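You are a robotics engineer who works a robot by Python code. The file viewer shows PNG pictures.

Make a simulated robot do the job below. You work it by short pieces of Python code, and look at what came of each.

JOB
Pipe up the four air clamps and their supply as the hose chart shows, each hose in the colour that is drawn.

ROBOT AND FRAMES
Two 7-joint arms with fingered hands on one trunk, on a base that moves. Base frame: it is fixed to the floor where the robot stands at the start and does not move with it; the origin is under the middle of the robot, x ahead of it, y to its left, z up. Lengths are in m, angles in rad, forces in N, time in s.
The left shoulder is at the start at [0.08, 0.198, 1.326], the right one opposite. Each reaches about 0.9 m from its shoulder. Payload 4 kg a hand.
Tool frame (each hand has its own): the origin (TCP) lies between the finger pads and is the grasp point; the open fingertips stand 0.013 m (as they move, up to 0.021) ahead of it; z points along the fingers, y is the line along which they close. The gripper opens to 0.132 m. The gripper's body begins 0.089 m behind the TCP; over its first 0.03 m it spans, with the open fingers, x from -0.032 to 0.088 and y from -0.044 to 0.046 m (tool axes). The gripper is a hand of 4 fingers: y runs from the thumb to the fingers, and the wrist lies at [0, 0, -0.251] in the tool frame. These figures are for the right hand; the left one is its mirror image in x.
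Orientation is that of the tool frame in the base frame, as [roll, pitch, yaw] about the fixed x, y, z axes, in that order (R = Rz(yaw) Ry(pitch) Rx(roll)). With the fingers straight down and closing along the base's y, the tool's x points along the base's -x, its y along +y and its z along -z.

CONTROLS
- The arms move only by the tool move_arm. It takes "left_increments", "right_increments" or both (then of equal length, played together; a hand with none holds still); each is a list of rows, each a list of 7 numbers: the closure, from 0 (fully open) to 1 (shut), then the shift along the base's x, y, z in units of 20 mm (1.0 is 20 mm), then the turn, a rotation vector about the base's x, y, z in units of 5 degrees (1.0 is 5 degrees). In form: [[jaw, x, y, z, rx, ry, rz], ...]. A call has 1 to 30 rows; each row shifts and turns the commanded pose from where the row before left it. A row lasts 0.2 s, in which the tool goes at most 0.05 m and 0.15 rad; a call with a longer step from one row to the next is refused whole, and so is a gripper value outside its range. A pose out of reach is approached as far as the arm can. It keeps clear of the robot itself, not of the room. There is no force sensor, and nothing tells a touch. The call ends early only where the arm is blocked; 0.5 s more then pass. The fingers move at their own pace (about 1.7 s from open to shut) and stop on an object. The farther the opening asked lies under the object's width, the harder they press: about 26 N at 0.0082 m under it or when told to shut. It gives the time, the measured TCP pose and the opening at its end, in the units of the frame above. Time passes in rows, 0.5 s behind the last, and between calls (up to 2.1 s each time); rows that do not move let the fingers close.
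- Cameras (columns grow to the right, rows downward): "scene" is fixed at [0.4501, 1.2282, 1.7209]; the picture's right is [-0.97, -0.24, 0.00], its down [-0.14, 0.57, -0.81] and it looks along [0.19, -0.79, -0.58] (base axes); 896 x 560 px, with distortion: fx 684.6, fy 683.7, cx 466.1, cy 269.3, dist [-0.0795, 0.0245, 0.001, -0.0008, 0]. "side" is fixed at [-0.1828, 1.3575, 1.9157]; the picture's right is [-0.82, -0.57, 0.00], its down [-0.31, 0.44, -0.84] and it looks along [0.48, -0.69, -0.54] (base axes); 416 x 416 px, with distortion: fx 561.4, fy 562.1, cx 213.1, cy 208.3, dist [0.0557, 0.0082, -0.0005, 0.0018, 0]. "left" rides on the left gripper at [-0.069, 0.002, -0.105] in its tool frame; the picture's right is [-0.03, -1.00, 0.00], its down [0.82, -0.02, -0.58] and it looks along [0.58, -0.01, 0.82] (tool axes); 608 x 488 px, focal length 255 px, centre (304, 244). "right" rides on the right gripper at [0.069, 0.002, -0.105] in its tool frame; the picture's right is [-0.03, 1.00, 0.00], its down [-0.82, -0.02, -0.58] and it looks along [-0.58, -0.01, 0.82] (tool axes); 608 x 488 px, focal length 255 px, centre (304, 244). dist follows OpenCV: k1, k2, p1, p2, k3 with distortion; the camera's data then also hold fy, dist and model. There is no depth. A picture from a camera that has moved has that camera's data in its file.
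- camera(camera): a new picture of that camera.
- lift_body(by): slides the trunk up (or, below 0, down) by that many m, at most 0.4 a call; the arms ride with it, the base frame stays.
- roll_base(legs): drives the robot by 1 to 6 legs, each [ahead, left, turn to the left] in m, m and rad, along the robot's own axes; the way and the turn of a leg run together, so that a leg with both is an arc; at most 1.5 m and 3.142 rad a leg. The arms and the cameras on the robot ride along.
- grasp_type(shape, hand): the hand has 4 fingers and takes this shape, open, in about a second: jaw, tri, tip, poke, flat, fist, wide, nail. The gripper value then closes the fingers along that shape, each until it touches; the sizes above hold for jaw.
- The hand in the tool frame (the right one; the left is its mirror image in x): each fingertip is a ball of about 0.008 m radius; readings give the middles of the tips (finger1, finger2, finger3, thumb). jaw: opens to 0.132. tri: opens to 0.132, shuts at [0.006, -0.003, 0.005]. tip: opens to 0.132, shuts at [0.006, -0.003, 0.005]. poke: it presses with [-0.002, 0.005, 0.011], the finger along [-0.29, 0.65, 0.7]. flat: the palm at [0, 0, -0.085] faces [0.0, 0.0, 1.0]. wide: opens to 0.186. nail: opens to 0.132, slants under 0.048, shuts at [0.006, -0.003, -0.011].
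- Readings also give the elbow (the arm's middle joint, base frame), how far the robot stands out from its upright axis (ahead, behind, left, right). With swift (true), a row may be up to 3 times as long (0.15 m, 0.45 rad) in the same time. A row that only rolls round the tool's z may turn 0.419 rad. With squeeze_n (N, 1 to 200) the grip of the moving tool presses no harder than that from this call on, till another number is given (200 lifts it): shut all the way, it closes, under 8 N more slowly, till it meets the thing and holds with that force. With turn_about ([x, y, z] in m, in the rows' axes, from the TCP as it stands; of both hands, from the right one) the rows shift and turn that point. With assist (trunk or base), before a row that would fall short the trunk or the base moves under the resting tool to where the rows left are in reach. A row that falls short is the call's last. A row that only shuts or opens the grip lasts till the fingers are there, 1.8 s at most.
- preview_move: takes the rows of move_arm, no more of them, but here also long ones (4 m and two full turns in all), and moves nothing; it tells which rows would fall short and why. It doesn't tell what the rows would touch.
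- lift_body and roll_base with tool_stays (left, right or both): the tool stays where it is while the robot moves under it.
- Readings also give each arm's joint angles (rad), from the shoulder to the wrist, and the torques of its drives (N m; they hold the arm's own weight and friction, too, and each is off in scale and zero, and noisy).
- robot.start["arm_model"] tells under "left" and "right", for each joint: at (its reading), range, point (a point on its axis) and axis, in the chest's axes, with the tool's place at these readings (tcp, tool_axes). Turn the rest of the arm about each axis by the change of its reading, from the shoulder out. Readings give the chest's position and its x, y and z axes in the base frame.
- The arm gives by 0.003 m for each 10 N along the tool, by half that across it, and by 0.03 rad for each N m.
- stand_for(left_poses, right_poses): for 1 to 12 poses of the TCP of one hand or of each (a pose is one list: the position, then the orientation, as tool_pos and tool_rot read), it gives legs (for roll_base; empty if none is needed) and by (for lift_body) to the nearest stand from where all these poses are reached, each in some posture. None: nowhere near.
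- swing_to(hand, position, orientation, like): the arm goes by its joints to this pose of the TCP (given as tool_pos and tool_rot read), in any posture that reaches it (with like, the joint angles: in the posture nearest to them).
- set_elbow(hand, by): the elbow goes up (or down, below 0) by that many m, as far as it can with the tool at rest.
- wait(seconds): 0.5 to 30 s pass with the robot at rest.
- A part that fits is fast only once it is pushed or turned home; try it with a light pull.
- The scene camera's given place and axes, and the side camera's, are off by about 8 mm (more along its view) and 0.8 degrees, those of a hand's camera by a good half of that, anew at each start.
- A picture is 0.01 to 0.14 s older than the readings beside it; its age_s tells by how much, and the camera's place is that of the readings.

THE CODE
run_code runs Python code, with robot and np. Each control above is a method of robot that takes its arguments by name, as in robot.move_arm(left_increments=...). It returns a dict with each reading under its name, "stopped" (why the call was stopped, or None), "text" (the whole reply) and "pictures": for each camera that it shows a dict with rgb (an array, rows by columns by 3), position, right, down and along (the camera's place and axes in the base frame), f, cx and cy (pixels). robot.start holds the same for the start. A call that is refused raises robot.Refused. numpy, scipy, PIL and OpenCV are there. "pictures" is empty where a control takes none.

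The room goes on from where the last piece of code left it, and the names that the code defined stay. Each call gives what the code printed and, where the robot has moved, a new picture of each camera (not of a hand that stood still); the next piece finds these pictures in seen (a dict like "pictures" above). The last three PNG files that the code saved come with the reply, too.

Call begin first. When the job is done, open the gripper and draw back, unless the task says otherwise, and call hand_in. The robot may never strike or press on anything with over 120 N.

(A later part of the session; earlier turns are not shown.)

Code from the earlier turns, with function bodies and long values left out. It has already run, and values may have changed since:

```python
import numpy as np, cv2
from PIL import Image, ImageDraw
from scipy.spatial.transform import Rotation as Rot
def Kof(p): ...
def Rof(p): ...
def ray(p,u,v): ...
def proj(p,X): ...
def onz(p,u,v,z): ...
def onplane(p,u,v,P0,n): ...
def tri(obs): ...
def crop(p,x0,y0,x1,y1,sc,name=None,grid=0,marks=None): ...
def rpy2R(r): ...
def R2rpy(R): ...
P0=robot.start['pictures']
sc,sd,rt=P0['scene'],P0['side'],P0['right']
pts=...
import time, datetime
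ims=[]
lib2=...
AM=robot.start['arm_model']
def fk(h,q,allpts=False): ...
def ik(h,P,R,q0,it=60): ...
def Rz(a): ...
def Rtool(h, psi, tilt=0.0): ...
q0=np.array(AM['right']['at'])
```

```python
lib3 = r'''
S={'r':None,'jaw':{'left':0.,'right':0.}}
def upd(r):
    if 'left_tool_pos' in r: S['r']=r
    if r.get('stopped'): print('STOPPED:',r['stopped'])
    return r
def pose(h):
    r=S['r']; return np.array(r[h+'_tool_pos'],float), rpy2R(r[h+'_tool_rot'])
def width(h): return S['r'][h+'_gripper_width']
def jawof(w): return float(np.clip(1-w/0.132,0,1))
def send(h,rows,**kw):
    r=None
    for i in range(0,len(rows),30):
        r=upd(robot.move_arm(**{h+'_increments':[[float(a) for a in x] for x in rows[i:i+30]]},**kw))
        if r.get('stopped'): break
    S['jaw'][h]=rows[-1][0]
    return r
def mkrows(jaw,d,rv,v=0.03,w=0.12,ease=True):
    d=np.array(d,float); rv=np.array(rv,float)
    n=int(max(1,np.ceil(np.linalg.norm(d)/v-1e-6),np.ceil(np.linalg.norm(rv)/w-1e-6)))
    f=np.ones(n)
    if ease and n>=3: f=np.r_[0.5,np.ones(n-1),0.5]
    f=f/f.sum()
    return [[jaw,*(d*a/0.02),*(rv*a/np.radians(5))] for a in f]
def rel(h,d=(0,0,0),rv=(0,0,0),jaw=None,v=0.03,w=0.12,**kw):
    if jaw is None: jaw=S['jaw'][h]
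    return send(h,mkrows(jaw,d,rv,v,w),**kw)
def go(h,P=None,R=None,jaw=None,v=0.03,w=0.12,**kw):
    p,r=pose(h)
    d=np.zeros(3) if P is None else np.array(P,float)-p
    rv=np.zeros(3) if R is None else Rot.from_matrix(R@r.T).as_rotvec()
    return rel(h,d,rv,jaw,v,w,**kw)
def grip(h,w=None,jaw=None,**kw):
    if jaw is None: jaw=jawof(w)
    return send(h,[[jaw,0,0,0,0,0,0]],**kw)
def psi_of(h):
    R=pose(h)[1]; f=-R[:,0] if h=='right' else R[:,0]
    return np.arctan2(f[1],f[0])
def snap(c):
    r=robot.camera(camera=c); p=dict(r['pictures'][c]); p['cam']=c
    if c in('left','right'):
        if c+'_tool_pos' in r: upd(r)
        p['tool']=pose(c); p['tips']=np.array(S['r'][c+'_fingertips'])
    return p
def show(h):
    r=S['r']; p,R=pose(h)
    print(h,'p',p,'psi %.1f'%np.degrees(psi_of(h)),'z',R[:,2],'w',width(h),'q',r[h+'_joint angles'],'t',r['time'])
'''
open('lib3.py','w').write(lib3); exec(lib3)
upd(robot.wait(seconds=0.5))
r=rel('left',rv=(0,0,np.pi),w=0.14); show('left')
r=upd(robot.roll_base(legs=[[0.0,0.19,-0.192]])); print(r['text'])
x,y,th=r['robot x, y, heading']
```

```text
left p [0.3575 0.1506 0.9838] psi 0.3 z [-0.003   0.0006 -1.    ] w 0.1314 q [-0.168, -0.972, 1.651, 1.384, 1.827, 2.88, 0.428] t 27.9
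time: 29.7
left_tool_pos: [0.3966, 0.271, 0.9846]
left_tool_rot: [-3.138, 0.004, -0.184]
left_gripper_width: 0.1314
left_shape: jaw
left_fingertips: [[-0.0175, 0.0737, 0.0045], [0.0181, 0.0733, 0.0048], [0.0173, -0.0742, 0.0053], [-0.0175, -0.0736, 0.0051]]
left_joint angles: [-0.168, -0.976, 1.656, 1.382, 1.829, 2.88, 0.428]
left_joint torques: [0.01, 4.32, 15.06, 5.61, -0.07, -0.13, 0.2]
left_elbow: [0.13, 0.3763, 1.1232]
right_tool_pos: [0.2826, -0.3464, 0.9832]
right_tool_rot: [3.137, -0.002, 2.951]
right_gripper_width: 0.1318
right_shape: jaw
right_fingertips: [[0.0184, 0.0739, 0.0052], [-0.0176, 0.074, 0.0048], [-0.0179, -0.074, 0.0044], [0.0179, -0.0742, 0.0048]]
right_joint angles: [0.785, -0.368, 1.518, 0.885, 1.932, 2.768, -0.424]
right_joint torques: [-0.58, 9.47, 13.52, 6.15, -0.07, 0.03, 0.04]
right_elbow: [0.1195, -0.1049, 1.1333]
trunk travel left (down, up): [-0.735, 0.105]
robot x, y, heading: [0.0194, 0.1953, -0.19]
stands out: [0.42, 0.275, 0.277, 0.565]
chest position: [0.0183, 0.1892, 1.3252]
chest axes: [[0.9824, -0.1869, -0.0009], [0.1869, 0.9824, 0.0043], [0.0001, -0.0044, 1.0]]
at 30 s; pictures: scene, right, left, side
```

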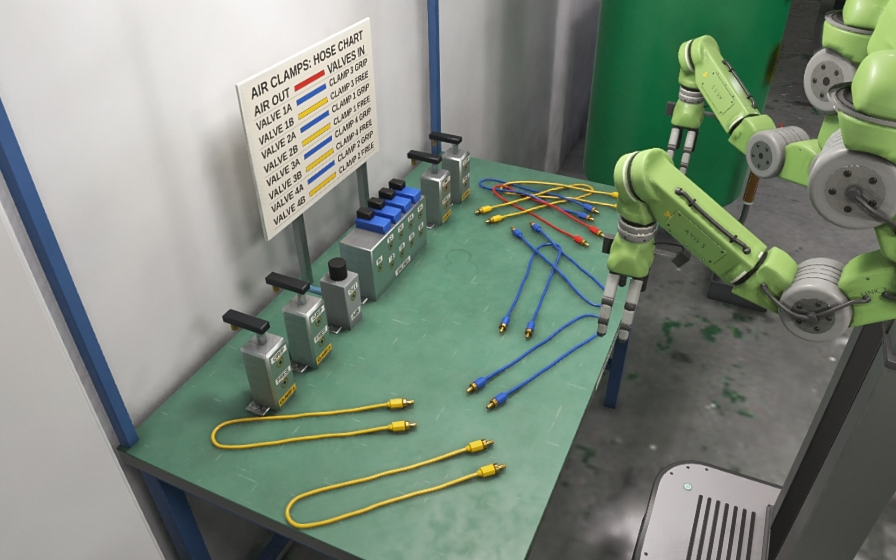

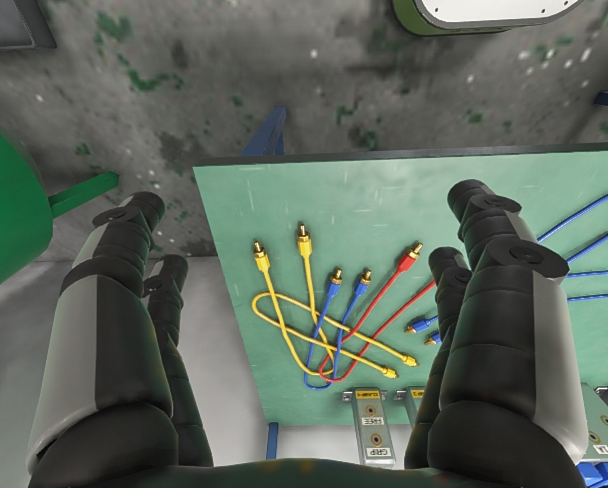

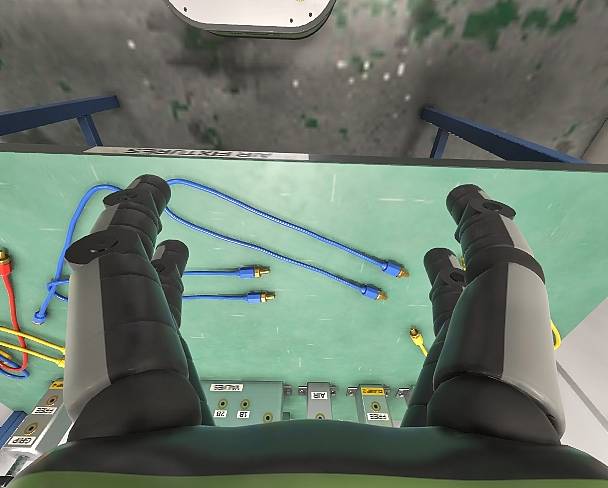

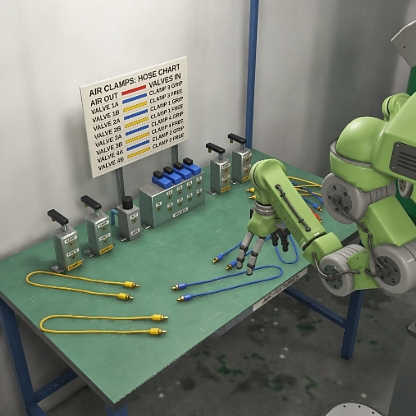

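```python
PSI=-0.192
U=np.array([np.cos(PSI),np.sin(PSI),0]); V=np.array([-np.sin(PSI),np.cos(PSI),0]); Z=np.array([0,0,1.])
def W(u,v,z): return u*U+v*V+z*Z
def T(X): X=np.array(X); return np.array([X@U,X@V,X@Z]).T
r=upd(robot.roll_base(legs=[[0.24,0.03,0.0]])); print(r['robot x, y, heading'], T(r['chest position']))
r=upd(robot.lift_body(by=-0.04))
go('right',W(0.66,-0.05,0.96),Rtool('right',PSI)); go('left',W(0.66,0.45,0.96),Rtool('left',PSI))
show('left'); show('right'); print(S['r']['chest position'])
pl=snap('left'); pr=snap('right')
print(robot.camera(camera='left').keys())
Image.fromarray(pl['rgb']).rotate(180).resize((1216,976),Image.BICUBIC).save('a.png')
Image.fromarray(pr['rgb']).rotate(180).resize((1216,976),Image.BICUBIC).save('b.png')
```

```text
[0.2633, 0.1801, -0.184] [0.2248 0.226  1.3254]
left p [0.661  0.2721 0.9449] psi -10.5 z [ 0.0021  0.0002 -1.    ] w 0.1314 q [-0.11, -0.908, 1.653, 1.312, 1.859, 2.845, 0.401] t 36.7
right p [ 0.6389 -0.1752  0.9607] psi -10.7 z [ 0.0001  0.0006 -1.    ] w 0.1318 q [0.222, -0.545, 1.635, 0.974, 1.829, 2.88, 0.035] t 36.7
[0.264, 0.1779, 1.2889]
dict_keys(['stopped', 'text', 'taken', 'pictures'])
at 37 s; pictures: scene, right, left, side, a.png, b.png
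```

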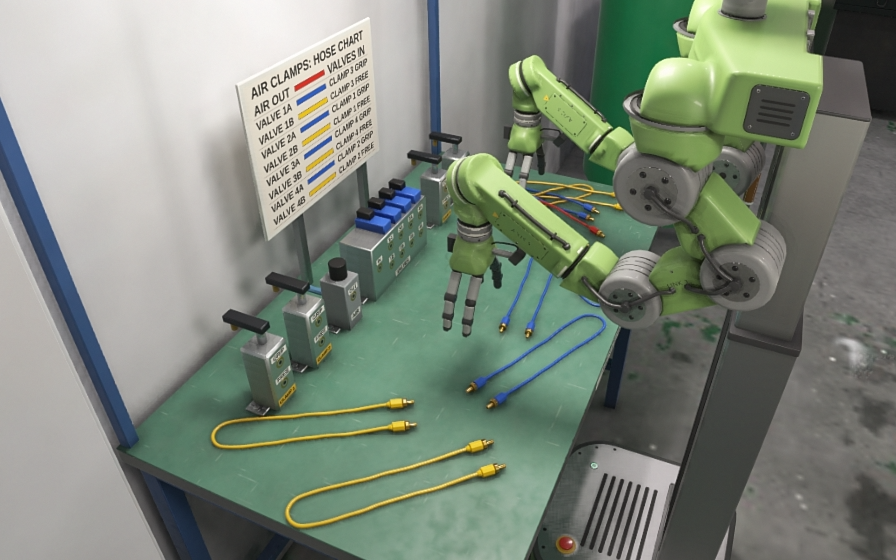

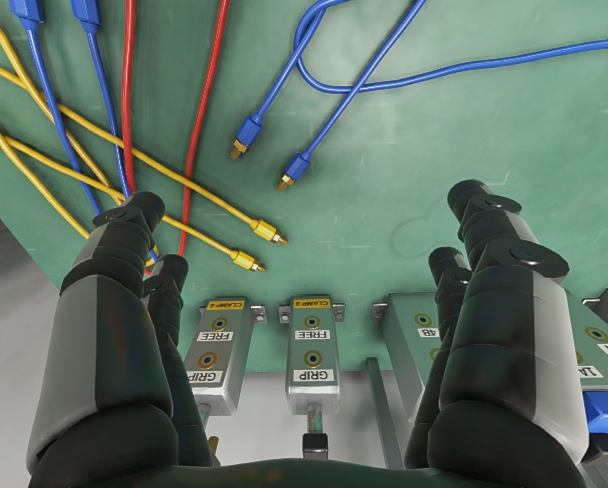

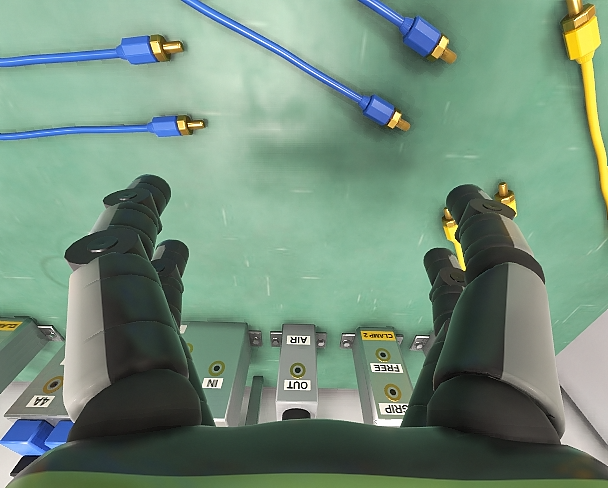

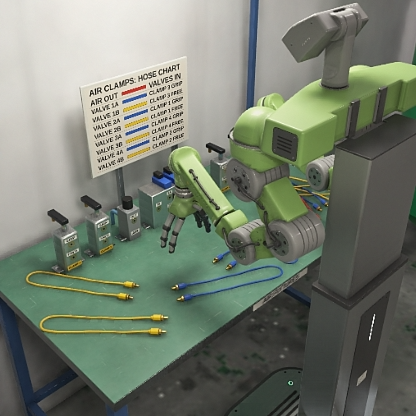

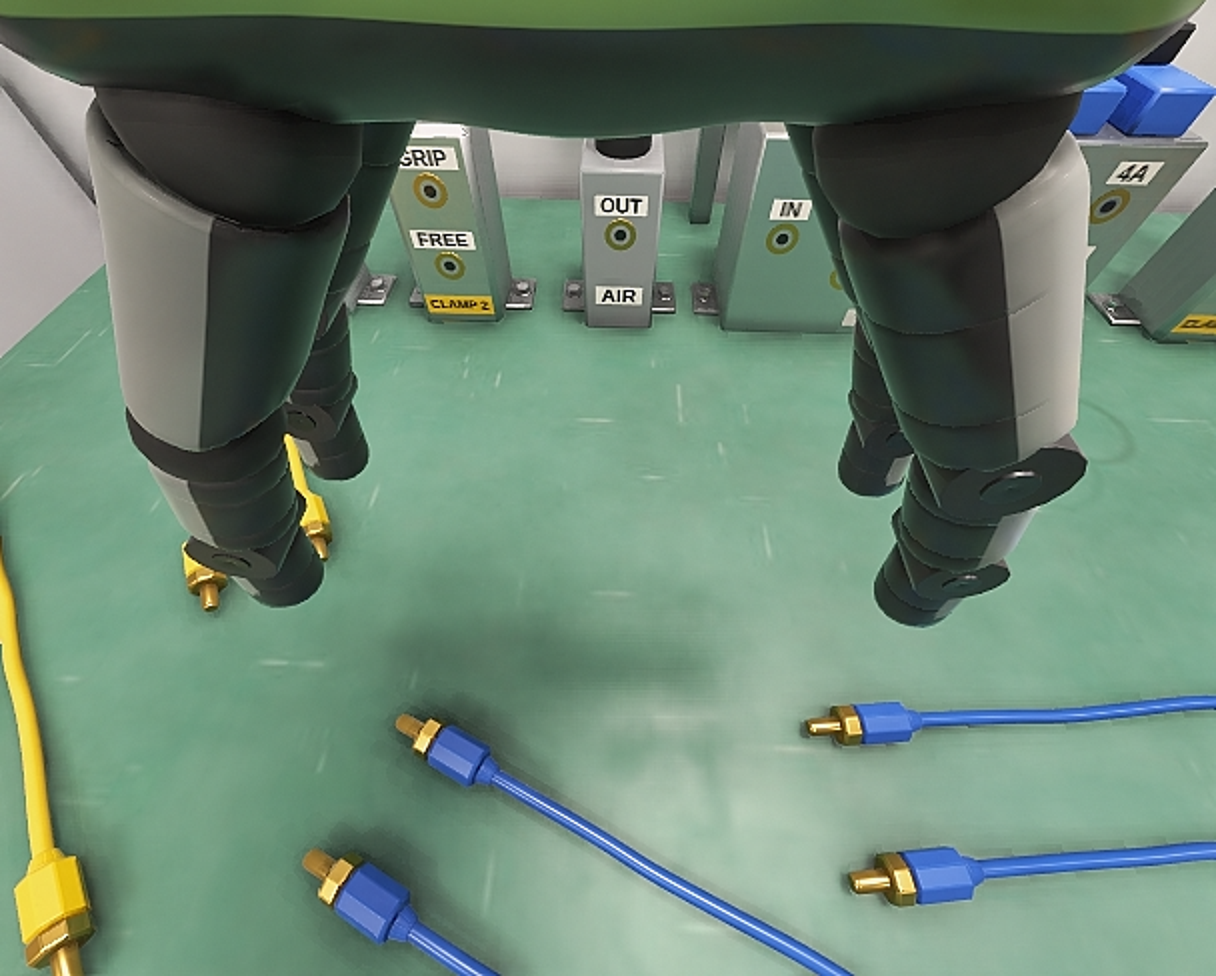

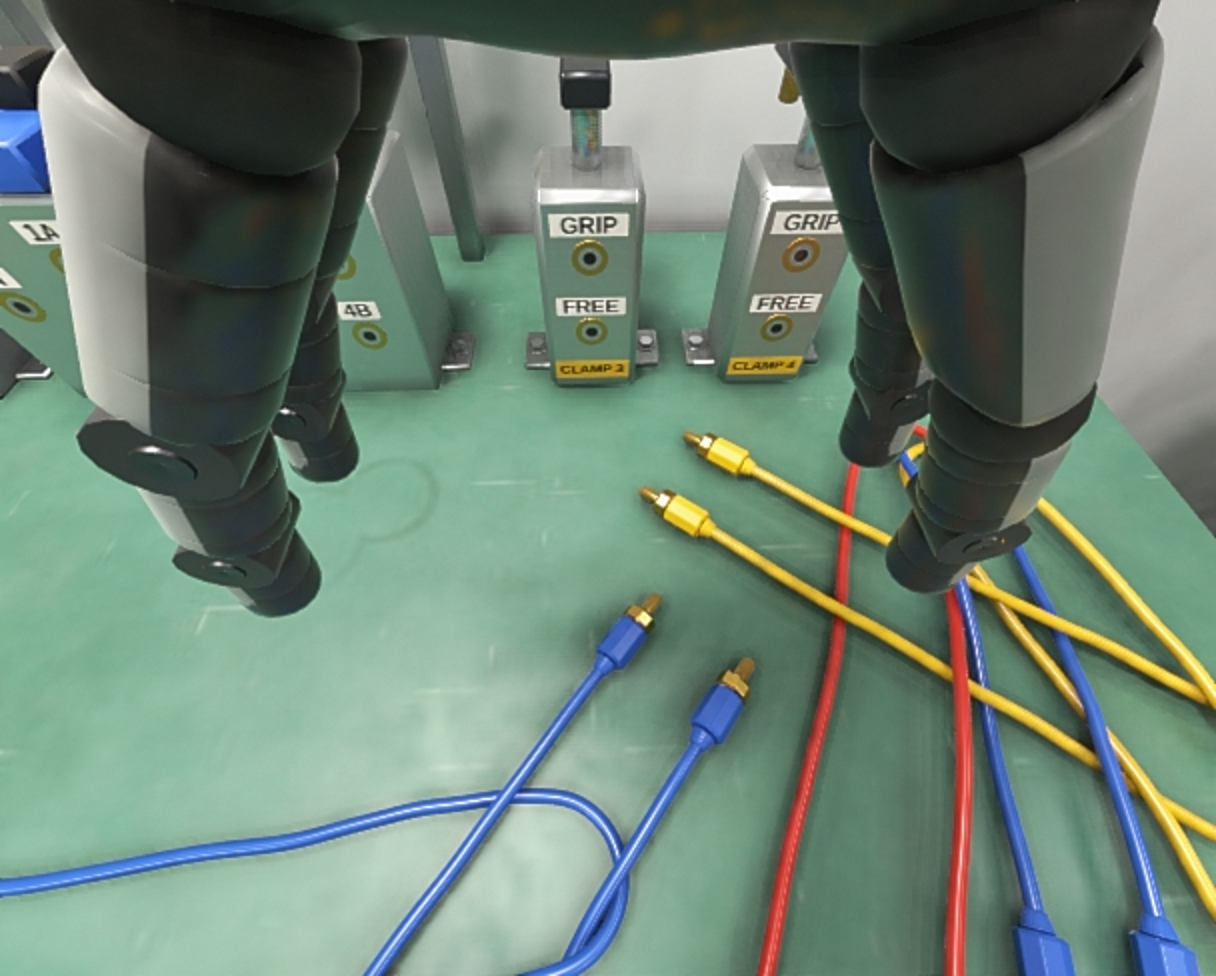

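```python
print(S['r']['text']); print(S['r'].keys())
p,R=pose('left')
pv=robot.preview_move(left_increments=mkrows(0,W(0.66,0.45,0.96)-p,(0,0,0))); print(pv['text'])
print(robot.camera(camera='left')['text'])
```

```text
time: 36.7
left_tool_pos: [0.661, 0.2721, 0.9449]
left_tool_rot: [-3.141, -0.002, -0.184]
left_gripper_width: 0.1314
left_shape: jaw
left_fingertips: [[-0.0175, 0.0737, 0.0045], [0.0181, 0.0733, 0.0048], [0.0173, -0.0742, 0.0053], [-0.0175, -0.0736, 0.0051]]
left_joint angles: [-0.11, -0.908, 1.653, 1.312, 1.859, 2.845, 0.401]
left_joint torques: [-1.01, 4.65, 15.49, 5.85, -0.07, -0.1, 0.24]
left_elbow: [0.3875, 0.3592, 1.0848]
left hand out of reach, approached as far as the arm can: row 2 (row 2: joint 3, 6 at its end (1 is at the shoulder); short by 0.018 m and 0.0 rad)
right_tool_pos: [0.6389, -0.1752, 0.9607]
right_tool_rot: [3.141, 0.0, 2.955]
right_gripper_width: 0.1318
right_shape: jaw
right_fingertips: [[0.0184, 0.0739, 0.0052], [-0.0176, 0.074, 0.0048], [-0.0179, -0.074, 0.0044], [0.0179, -0.0742, 0.0048]]
right_joint angles: [0.222, -0.545, 1.635, 0.974, 1.829, 2.88, 0.035]
right_joint torques: [-0.03, 7.73, 13.18, 6.35, -0.04, -0.14, 0.07]
right_elbow: [0.3758, -0.0595, 1.0991]
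left joints allow a turn about the tool's z of: [3.316, -2.618]
trunk travel left (down, up): [-0.695, 0.145]
robot x, y, heading: [0.2632, 0.1801, -0.184]
stands out: [0.484, 0.275, 0.275, 0.361]
chest position: [0.264, 0.1779, 1.2889]
chest axes: [[0.9826, -0.1855, -0.0013], [0.1855, 0.9826, 0.0002], [0.0012, -0.0004, 1.0]]
dict_keys(['stopped', 'text', 'time', 'left_tool_pos', 'left_tool_rot', 'left_gripper_width', 'left_shape', 'left_fingertips', 'left_joint angles', 'left_joint torques', 'left_elbow', 'left hand out of reach, approached as far as the arm can', 'right_tool_pos', 'right_tool_rot', 'right_gripper_width', 'right_shape', 'right_fingertips', 'right_joint angles', 'right_joint torques', 'right_elbow', "left joints allow a turn about the tool's z of", 'trunk travel left (down, up)', 'robot x, y, heading', 'stands out', 'chest position', 'chest axes', 'pictures'])
left hand would fall short: row 2 (row 2: joint 3, 6 at its end (1 is at the shoulder); short by 0.01 m and 0.0 rad; another posture of the arm reaches the last pose; with assist the robot looks for a place from which the rows are in reach)
left fingertips at the last pose, as now bent (base frame): [[0.702, 0.246, 0.955], [0.737, 0.239, 0.956], [0.765, 0.385, 0.956], [0.729, 0.391, 0.955]]
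taken
at 37 s; pictures: scene, side
```

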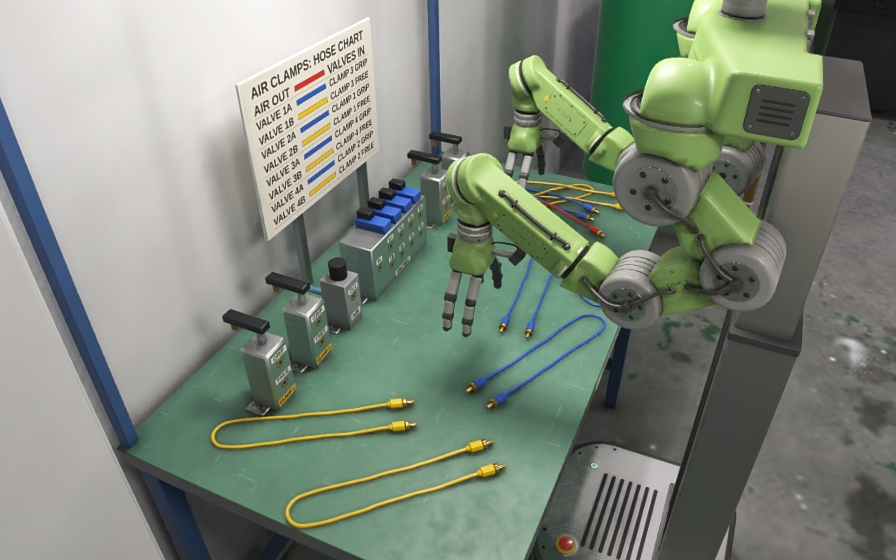

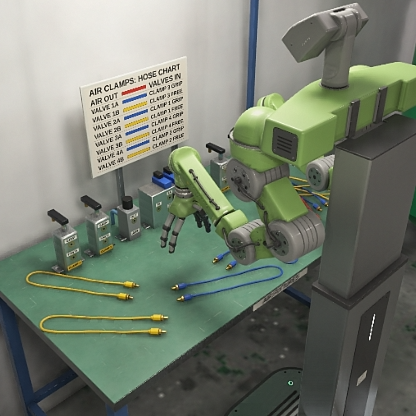

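```python
def upd(r):
    if 'left_tool_pos' in r: S['r']=r
    S['short']=False
    if r.get('stopped'): print('STOPPED:',r['stopped']); S['short']=True
    for k in r:
        if 'out of reach' in k or 'short' in k or 'blocked' in k: print('!!',k,r[k]); S['short']=True
    return r
def send(h,rows,**kw):
    r=None
    for i in range(0,len(rows),30):
        r=upd(robot.move_arm(**{h+'_increments':[[float(a) for a in x] for x in rows[i:i+30]]},**kw))
        if S['short']: break
    S['jaw'][h]=rows[-1][0]
    return r
views=[]
def survey(h,lst):
    for (u,v,z,dp,tl) in lst:
        go(h,W(u,v,z),Rtool(h,PSI+np.radians(dp),np.radians(tl)))
        upd(robot.wait(seconds=0.5))
        views.append(snap(h))
go('left',W(0.62,0.60,0.92))
survey('right',[(0.72,-0.15,0.90,0,0),(0.77,-0.10,0.87,0,0),(0.76,-0.05,0.90,-28,10),(0.76,-0.12,0.90,28,10),(0.76,-0.03,0.89,0,35),(0.76,0.06,0.88,0,0),(0.75,0.08,0.90,28,0),(0.76,0.15,0.89,0,35),(0.74,0.17,0.87,0,0),(0.76,0.2,0.90,-28,10),(0.76,0.25,0.89,10,20),(0.70,0.15,0.91,0,20)])
go('right',W(0.62,-0.12,0.92),Rtool('right',PSI))
survey('left',[(0.72,0.63,0.90,0,0),(0.77,0.58,0.87,0,0),(0.76,0.53,0.90,28,10),(0.76,0.60,0.90,-28,10),(0.76,0.51,0.89,0,35),(0.76,0.40,0.88,0,0),(0.75,0.38,0.90,-28,0),(0.76,0.28,0.89,0,35),(0.74,0.24,0.87,0,0),(0.76,0.2,0.90,28,10),(0.76,0.15,0.89,-10,20),(0.70,0.2,0.91,0,20)])
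go('left',W(0.62,0.55,0.92),Rtool('left',PSI))
for j,nm in enumerate('ab'):
    im=Image.new('RGB',(4*380,3*305))
    for i in range(12): im.paste(Image.fromarray(views[12*j+i]['rgb']).rotate(180).resize((380,305)),(380*(i%4),305*(i//4)))
    im.save(nm+'.png')
```

```text
!! left hand out of reach, approached as far as the arm can row 3 (row 3: the arm would meet the robot's body; short by 0.009 m and 0.0 rad)
!! left hand out of reach, approached as far as the arm can row 1 (row 1: the arm would meet the robot's body; short by 0.013 m and 0.0 rad)
!! left hand out of reach, approached as far as the arm can row 1 (row 1: the arm would meet the robot's body; short by 0.013 m and 0.0 rad)
!! left hand out of reach, approached as far as the arm can row 1 (row 1: the arm would meet the robot's body; short by 0.014 m and 0.035 rad)
!! left hand out of reach, approached as far as the arm can row 1 (row 1: the arm would meet the robot's body; short by 0.014 m and 0.035 rad)
!! left hand out of reach, approached as far as the arm can row 1 (row 1: the arm would meet the robot's body; short by 0.014 m and 0.052 rad)
at 93 s; pictures: scene, right, left, side, a.png, b.png
```

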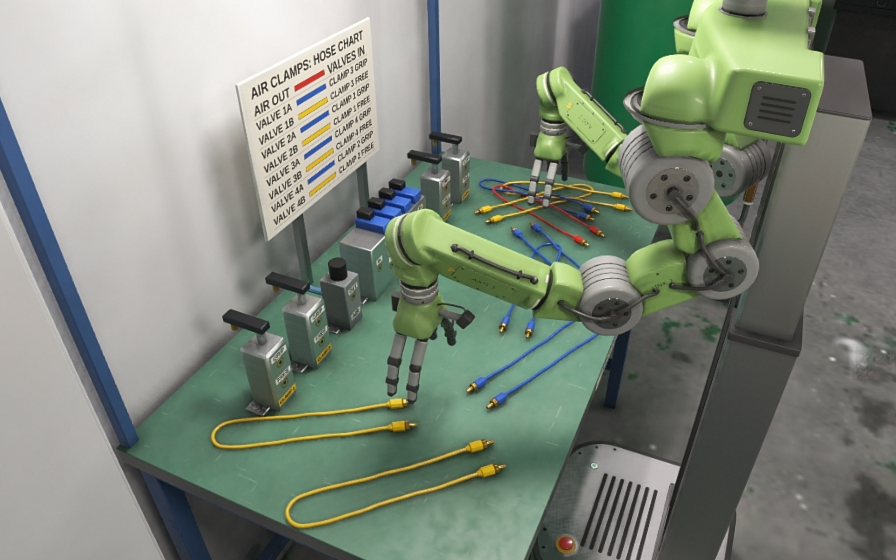

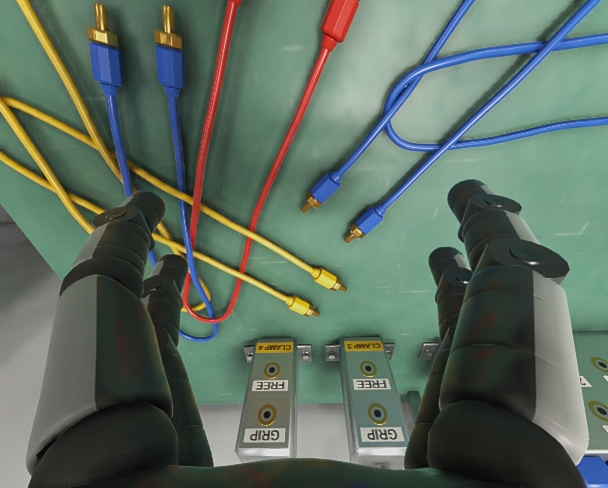

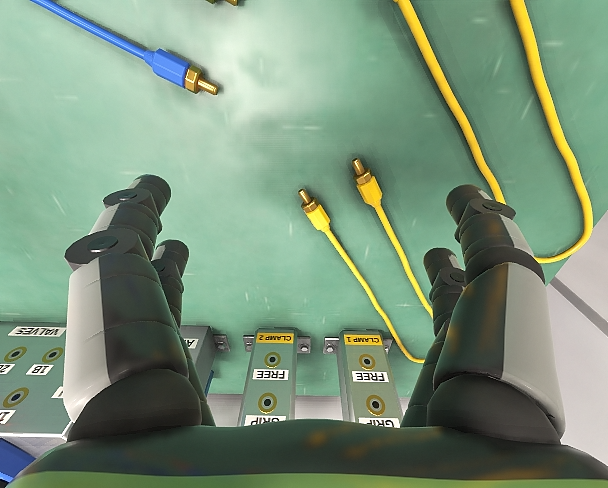

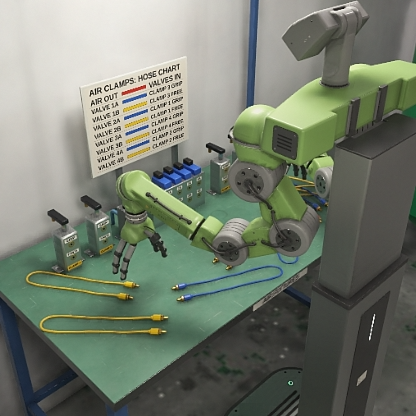

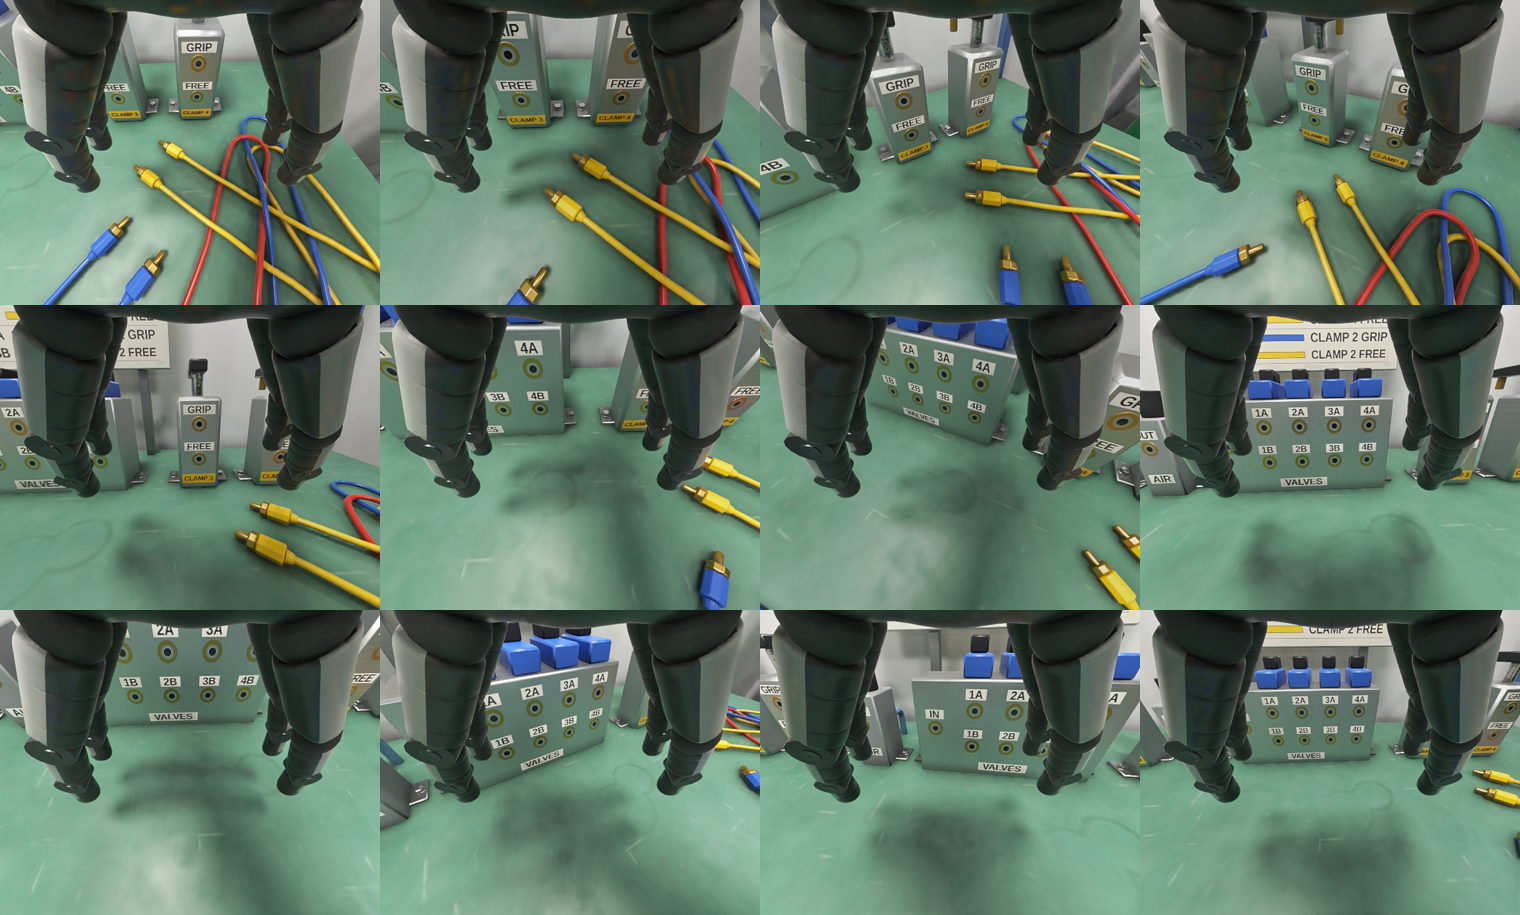

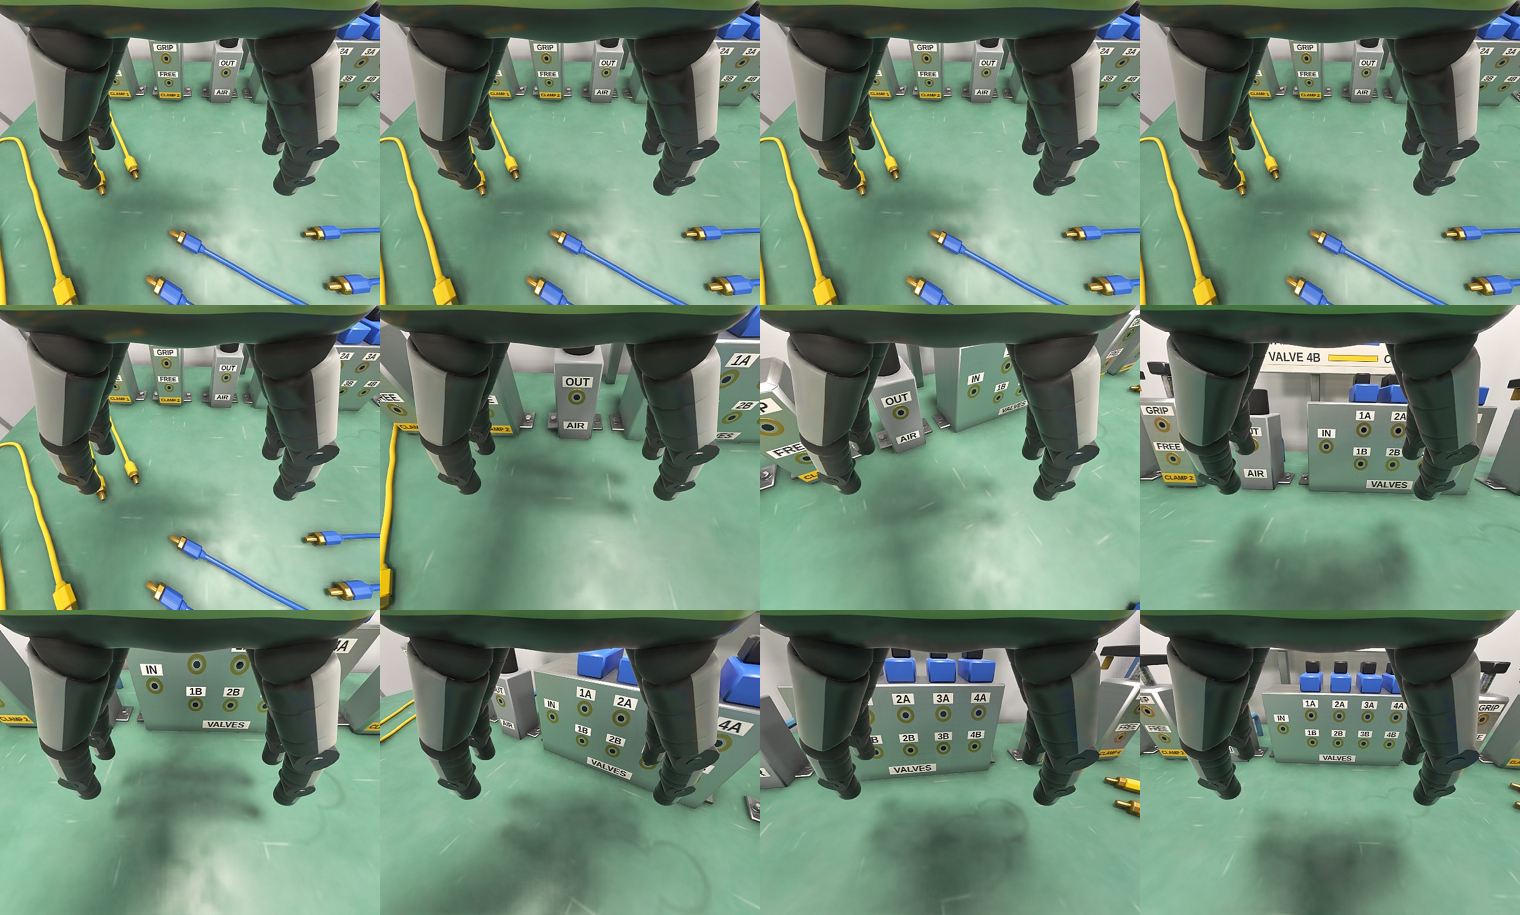

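```python
show('left'); show('right'); print(S['r']['left_elbow'],S['r']['right_elbow'],S['r']['chest position'])
survey('left',[(0.72,0.63,0.90,0,0),(0.77,0.58,0.87,0,0),(0.76,0.53,0.90,28,10),(0.76,0.60,0.90,-28,10),(0.76,0.51,0.89,0,35),(0.76,0.64,0.89,0,30)])
show('left')
go('left',W(0.66,0.24,1.02),Rtool('left',PSI,np.radians(60)))
pc=snap('left'); Image.fromarray(pc['rgb']).rotate(180).crop((150,30,450,330)).resize((1050,1050),Image.BICUBIC).save('b.png')
go('left',W(0.72,0.5,0.90),Rtool('left',PSI))
show('left')
im=Image.new('RGB',(3*380,2*305))
for i in range(6): im.paste(Image.fromarray(views[24+i]['rgb']).rotate(180).resize((380,305)),(380*(i%3),305*(i//3)))
im.save('a.png')
```

```text
left p [0.7151 0.422  0.9203] psi -11.3 z [ 0.0003 -0.0037 -1.    ] w 0.1314 q [0.375, -0.641, 1.506, 1.141, 2.012, 2.683, 0.051] t 92.7
right p [ 0.586  -0.2336  0.9199] psi -10.9 z [-0.0023 -0.0012 -1.    ] w 0.1318 q [0.44, -0.627, 1.513, 1.112, 2.025, 2.663, 0.017] t 92.7
[0.4278, 0.3661, 1.0778] [0.3471, -0.0599, 1.0786] [0.2636, 0.1779, 1.2933]
left p [0.8705 0.4835 0.8911] psi -10.9 z [ 0.4875 -0.1005 -0.8673] w 0.1314 q [0.576, -0.148, 0.815, 1.339, 2.817, 1.895, 0.443] t 106.0
left p [0.8031 0.3533 0.8975] psi -10.9 z [ 0.0019 -0.0061 -1.    ] w 0.1314 q [0.18, -0.204, 1.223, 0.944, 2.108, 2.569, 0.349] t 112.3
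at 112 s; pictures: scene, left, side, b.png, a.png
```

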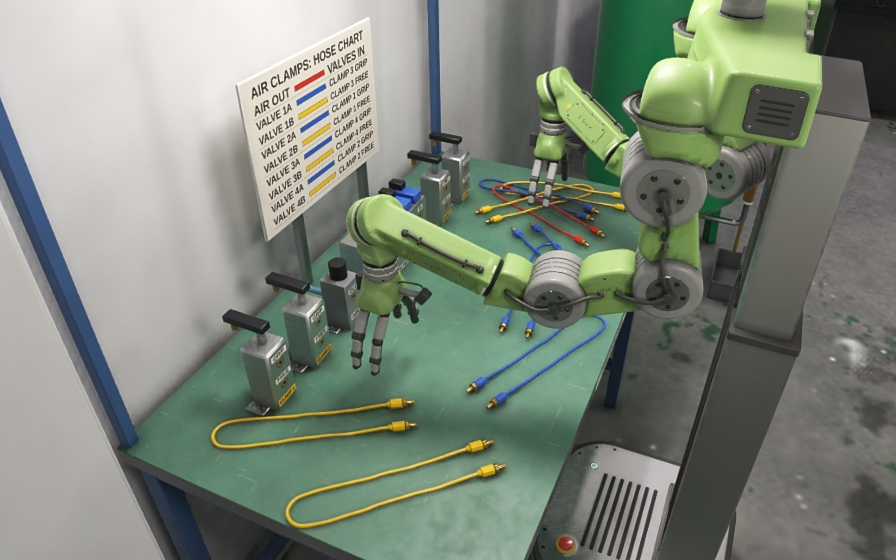

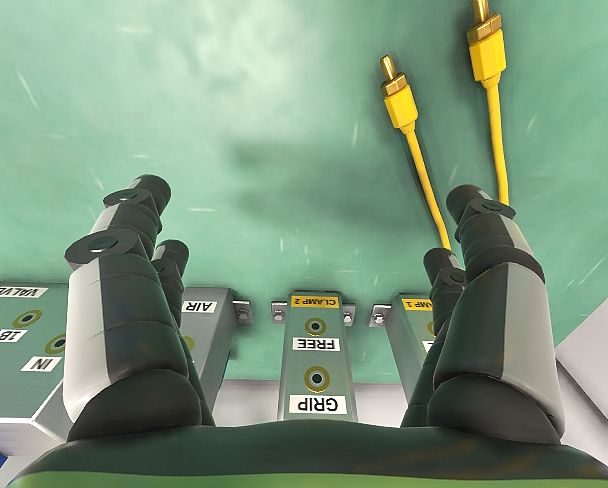

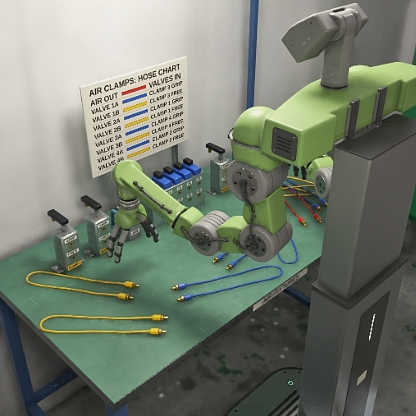

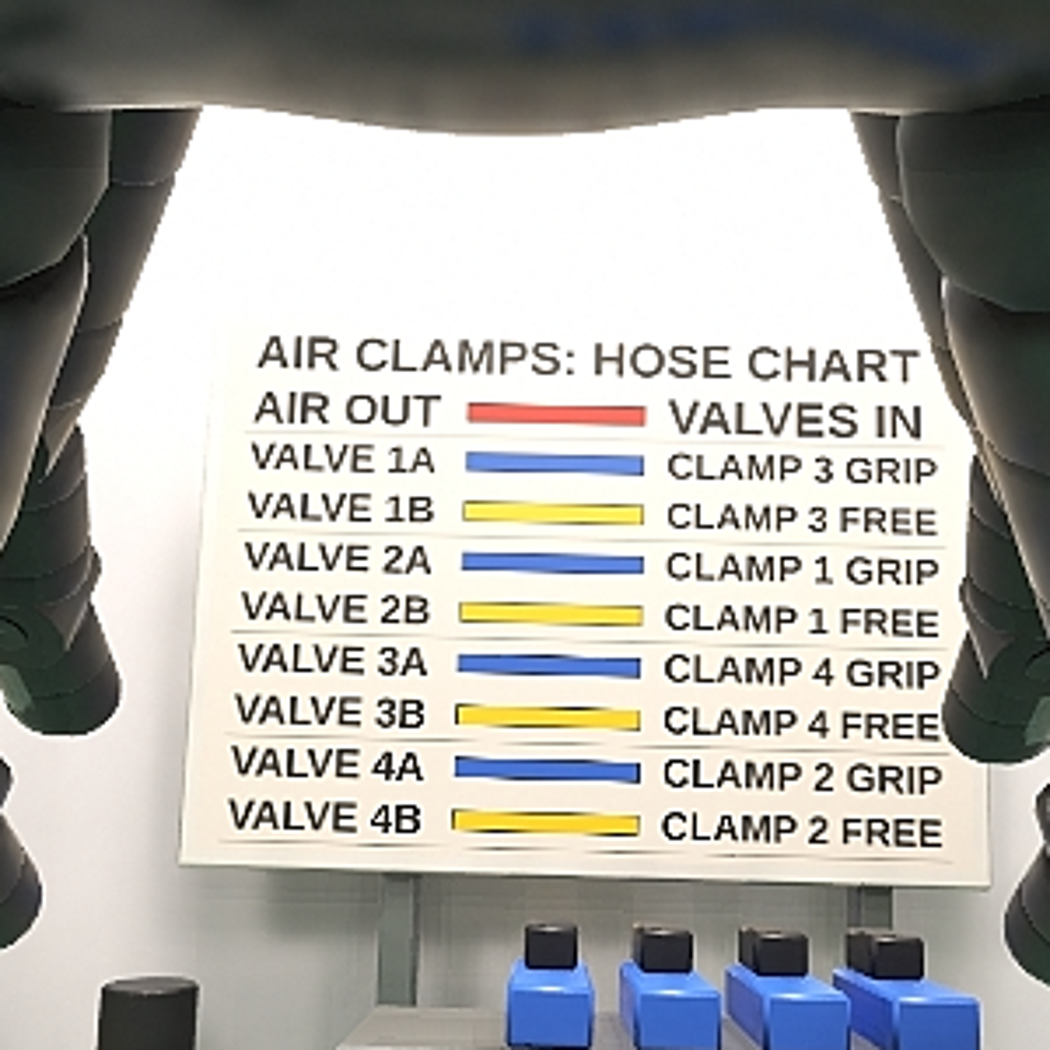

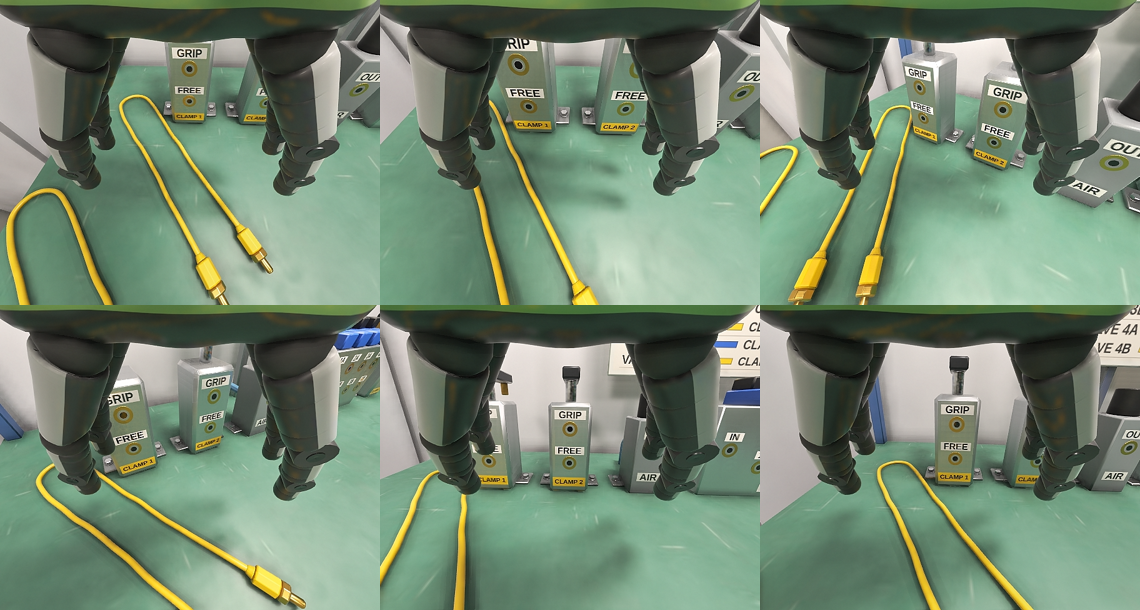

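```python
def rectify(p,O,ex,ey,nx,ny,res):
    # image whose pixel (i,j) is the point O+ex*i*res+ey*j*res
    ii,jj=np.meshgrid(np.arange(nx),np.arange(ny))
    X=O+ii[...,None]*res*np.array(ex)+jj[...,None]*res*np.array(ey)
    c=(X.reshape(-1,3)-np.array(p['position']))@Rof(p)
    x=c[:,0]/c[:,2]; y=c[:,1]/c[:,2]
    if p.get('dist',None) is not None:
        k1,k2,p1,p2,k3=p['dist']; r2=x*x+y*y; g=1+k1*r2+k2*r2*r2
        x,y=x*g+2*p1*x*y+p2*(r2+2*x*x), y*g+p1*(r2+2*y*y)+2*p2*x*y
    mx=(x*p['f']+p['cx']); my=(y*p.get('fy',p['f'])+p['cy']); mx[c[:,2]<0.01]=-99
    return cv2.remap(p['rgb'],mx.reshape(ny,nx).astype('f'),my.reshape(ny,nx).astype('f'),cv2.INTER_CUBIC)
out=[]
for i in (0,4,7,8,11,17,19,23,28,24):
    out.append(rectify(views[i],W(0.874,0.70,0.93),-V,-Z,1400,200,0.00066))
im=Image.fromarray(np.vstack(out[:5])); im.save('a.png'); Image.fromarray(np.vstack(out[5:])).save('b.png')
for i in (0,4,7):
    p=views[i]; P,R=p['tool']; print(R.T@(p['position']-P), (R.T@Rof(p)).round(4).tolist())
for i in (17,19,23):
    p=views[i]; P,R=p['tool']; print(R.T@(p['position']-P), (R.T@Rof(p)).round(4).tolist())
```

```text
[ 0.0712  0.0012 -0.1035] [[-0.0248, -0.8153, -0.5784], [0.9997, -0.0199, -0.0148], [0.0006, -0.5786, 0.8156]]
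[ 0.07    0.0029 -0.1051] [[-0.0262, -0.817, -0.5761], [0.9997, -0.0221, -0.0141], [-0.0012, -0.5763, 0.8173]]
[ 0.0703  0.0011 -0.1055] [[-0.0251, -0.8153, -0.5786], [0.9997, -0.0218, -0.0126], [-0.0023, -0.5787, 0.8155]]
[-0.0681  0.0018 -0.105 ] [[-0.0264, 0.8154, 0.5782], [-0.9997, -0.0223, -0.0141], [0.0014, -0.5784, 0.8157]]
[-0.0669  0.0018 -0.1064] [[-0.0269, 0.8156, 0.5779], [-0.9996, -0.0203, -0.0179], [-0.0028, -0.5782, 0.8159]]
[-0.0689  0.0017 -0.1076] [[-0.0261, 0.8152, 0.5785], [-0.9997, -0.0209, -0.0156], [-0.0007, -0.5787, 0.8155]]
at 112 s; pictures: a.png, b.png
```

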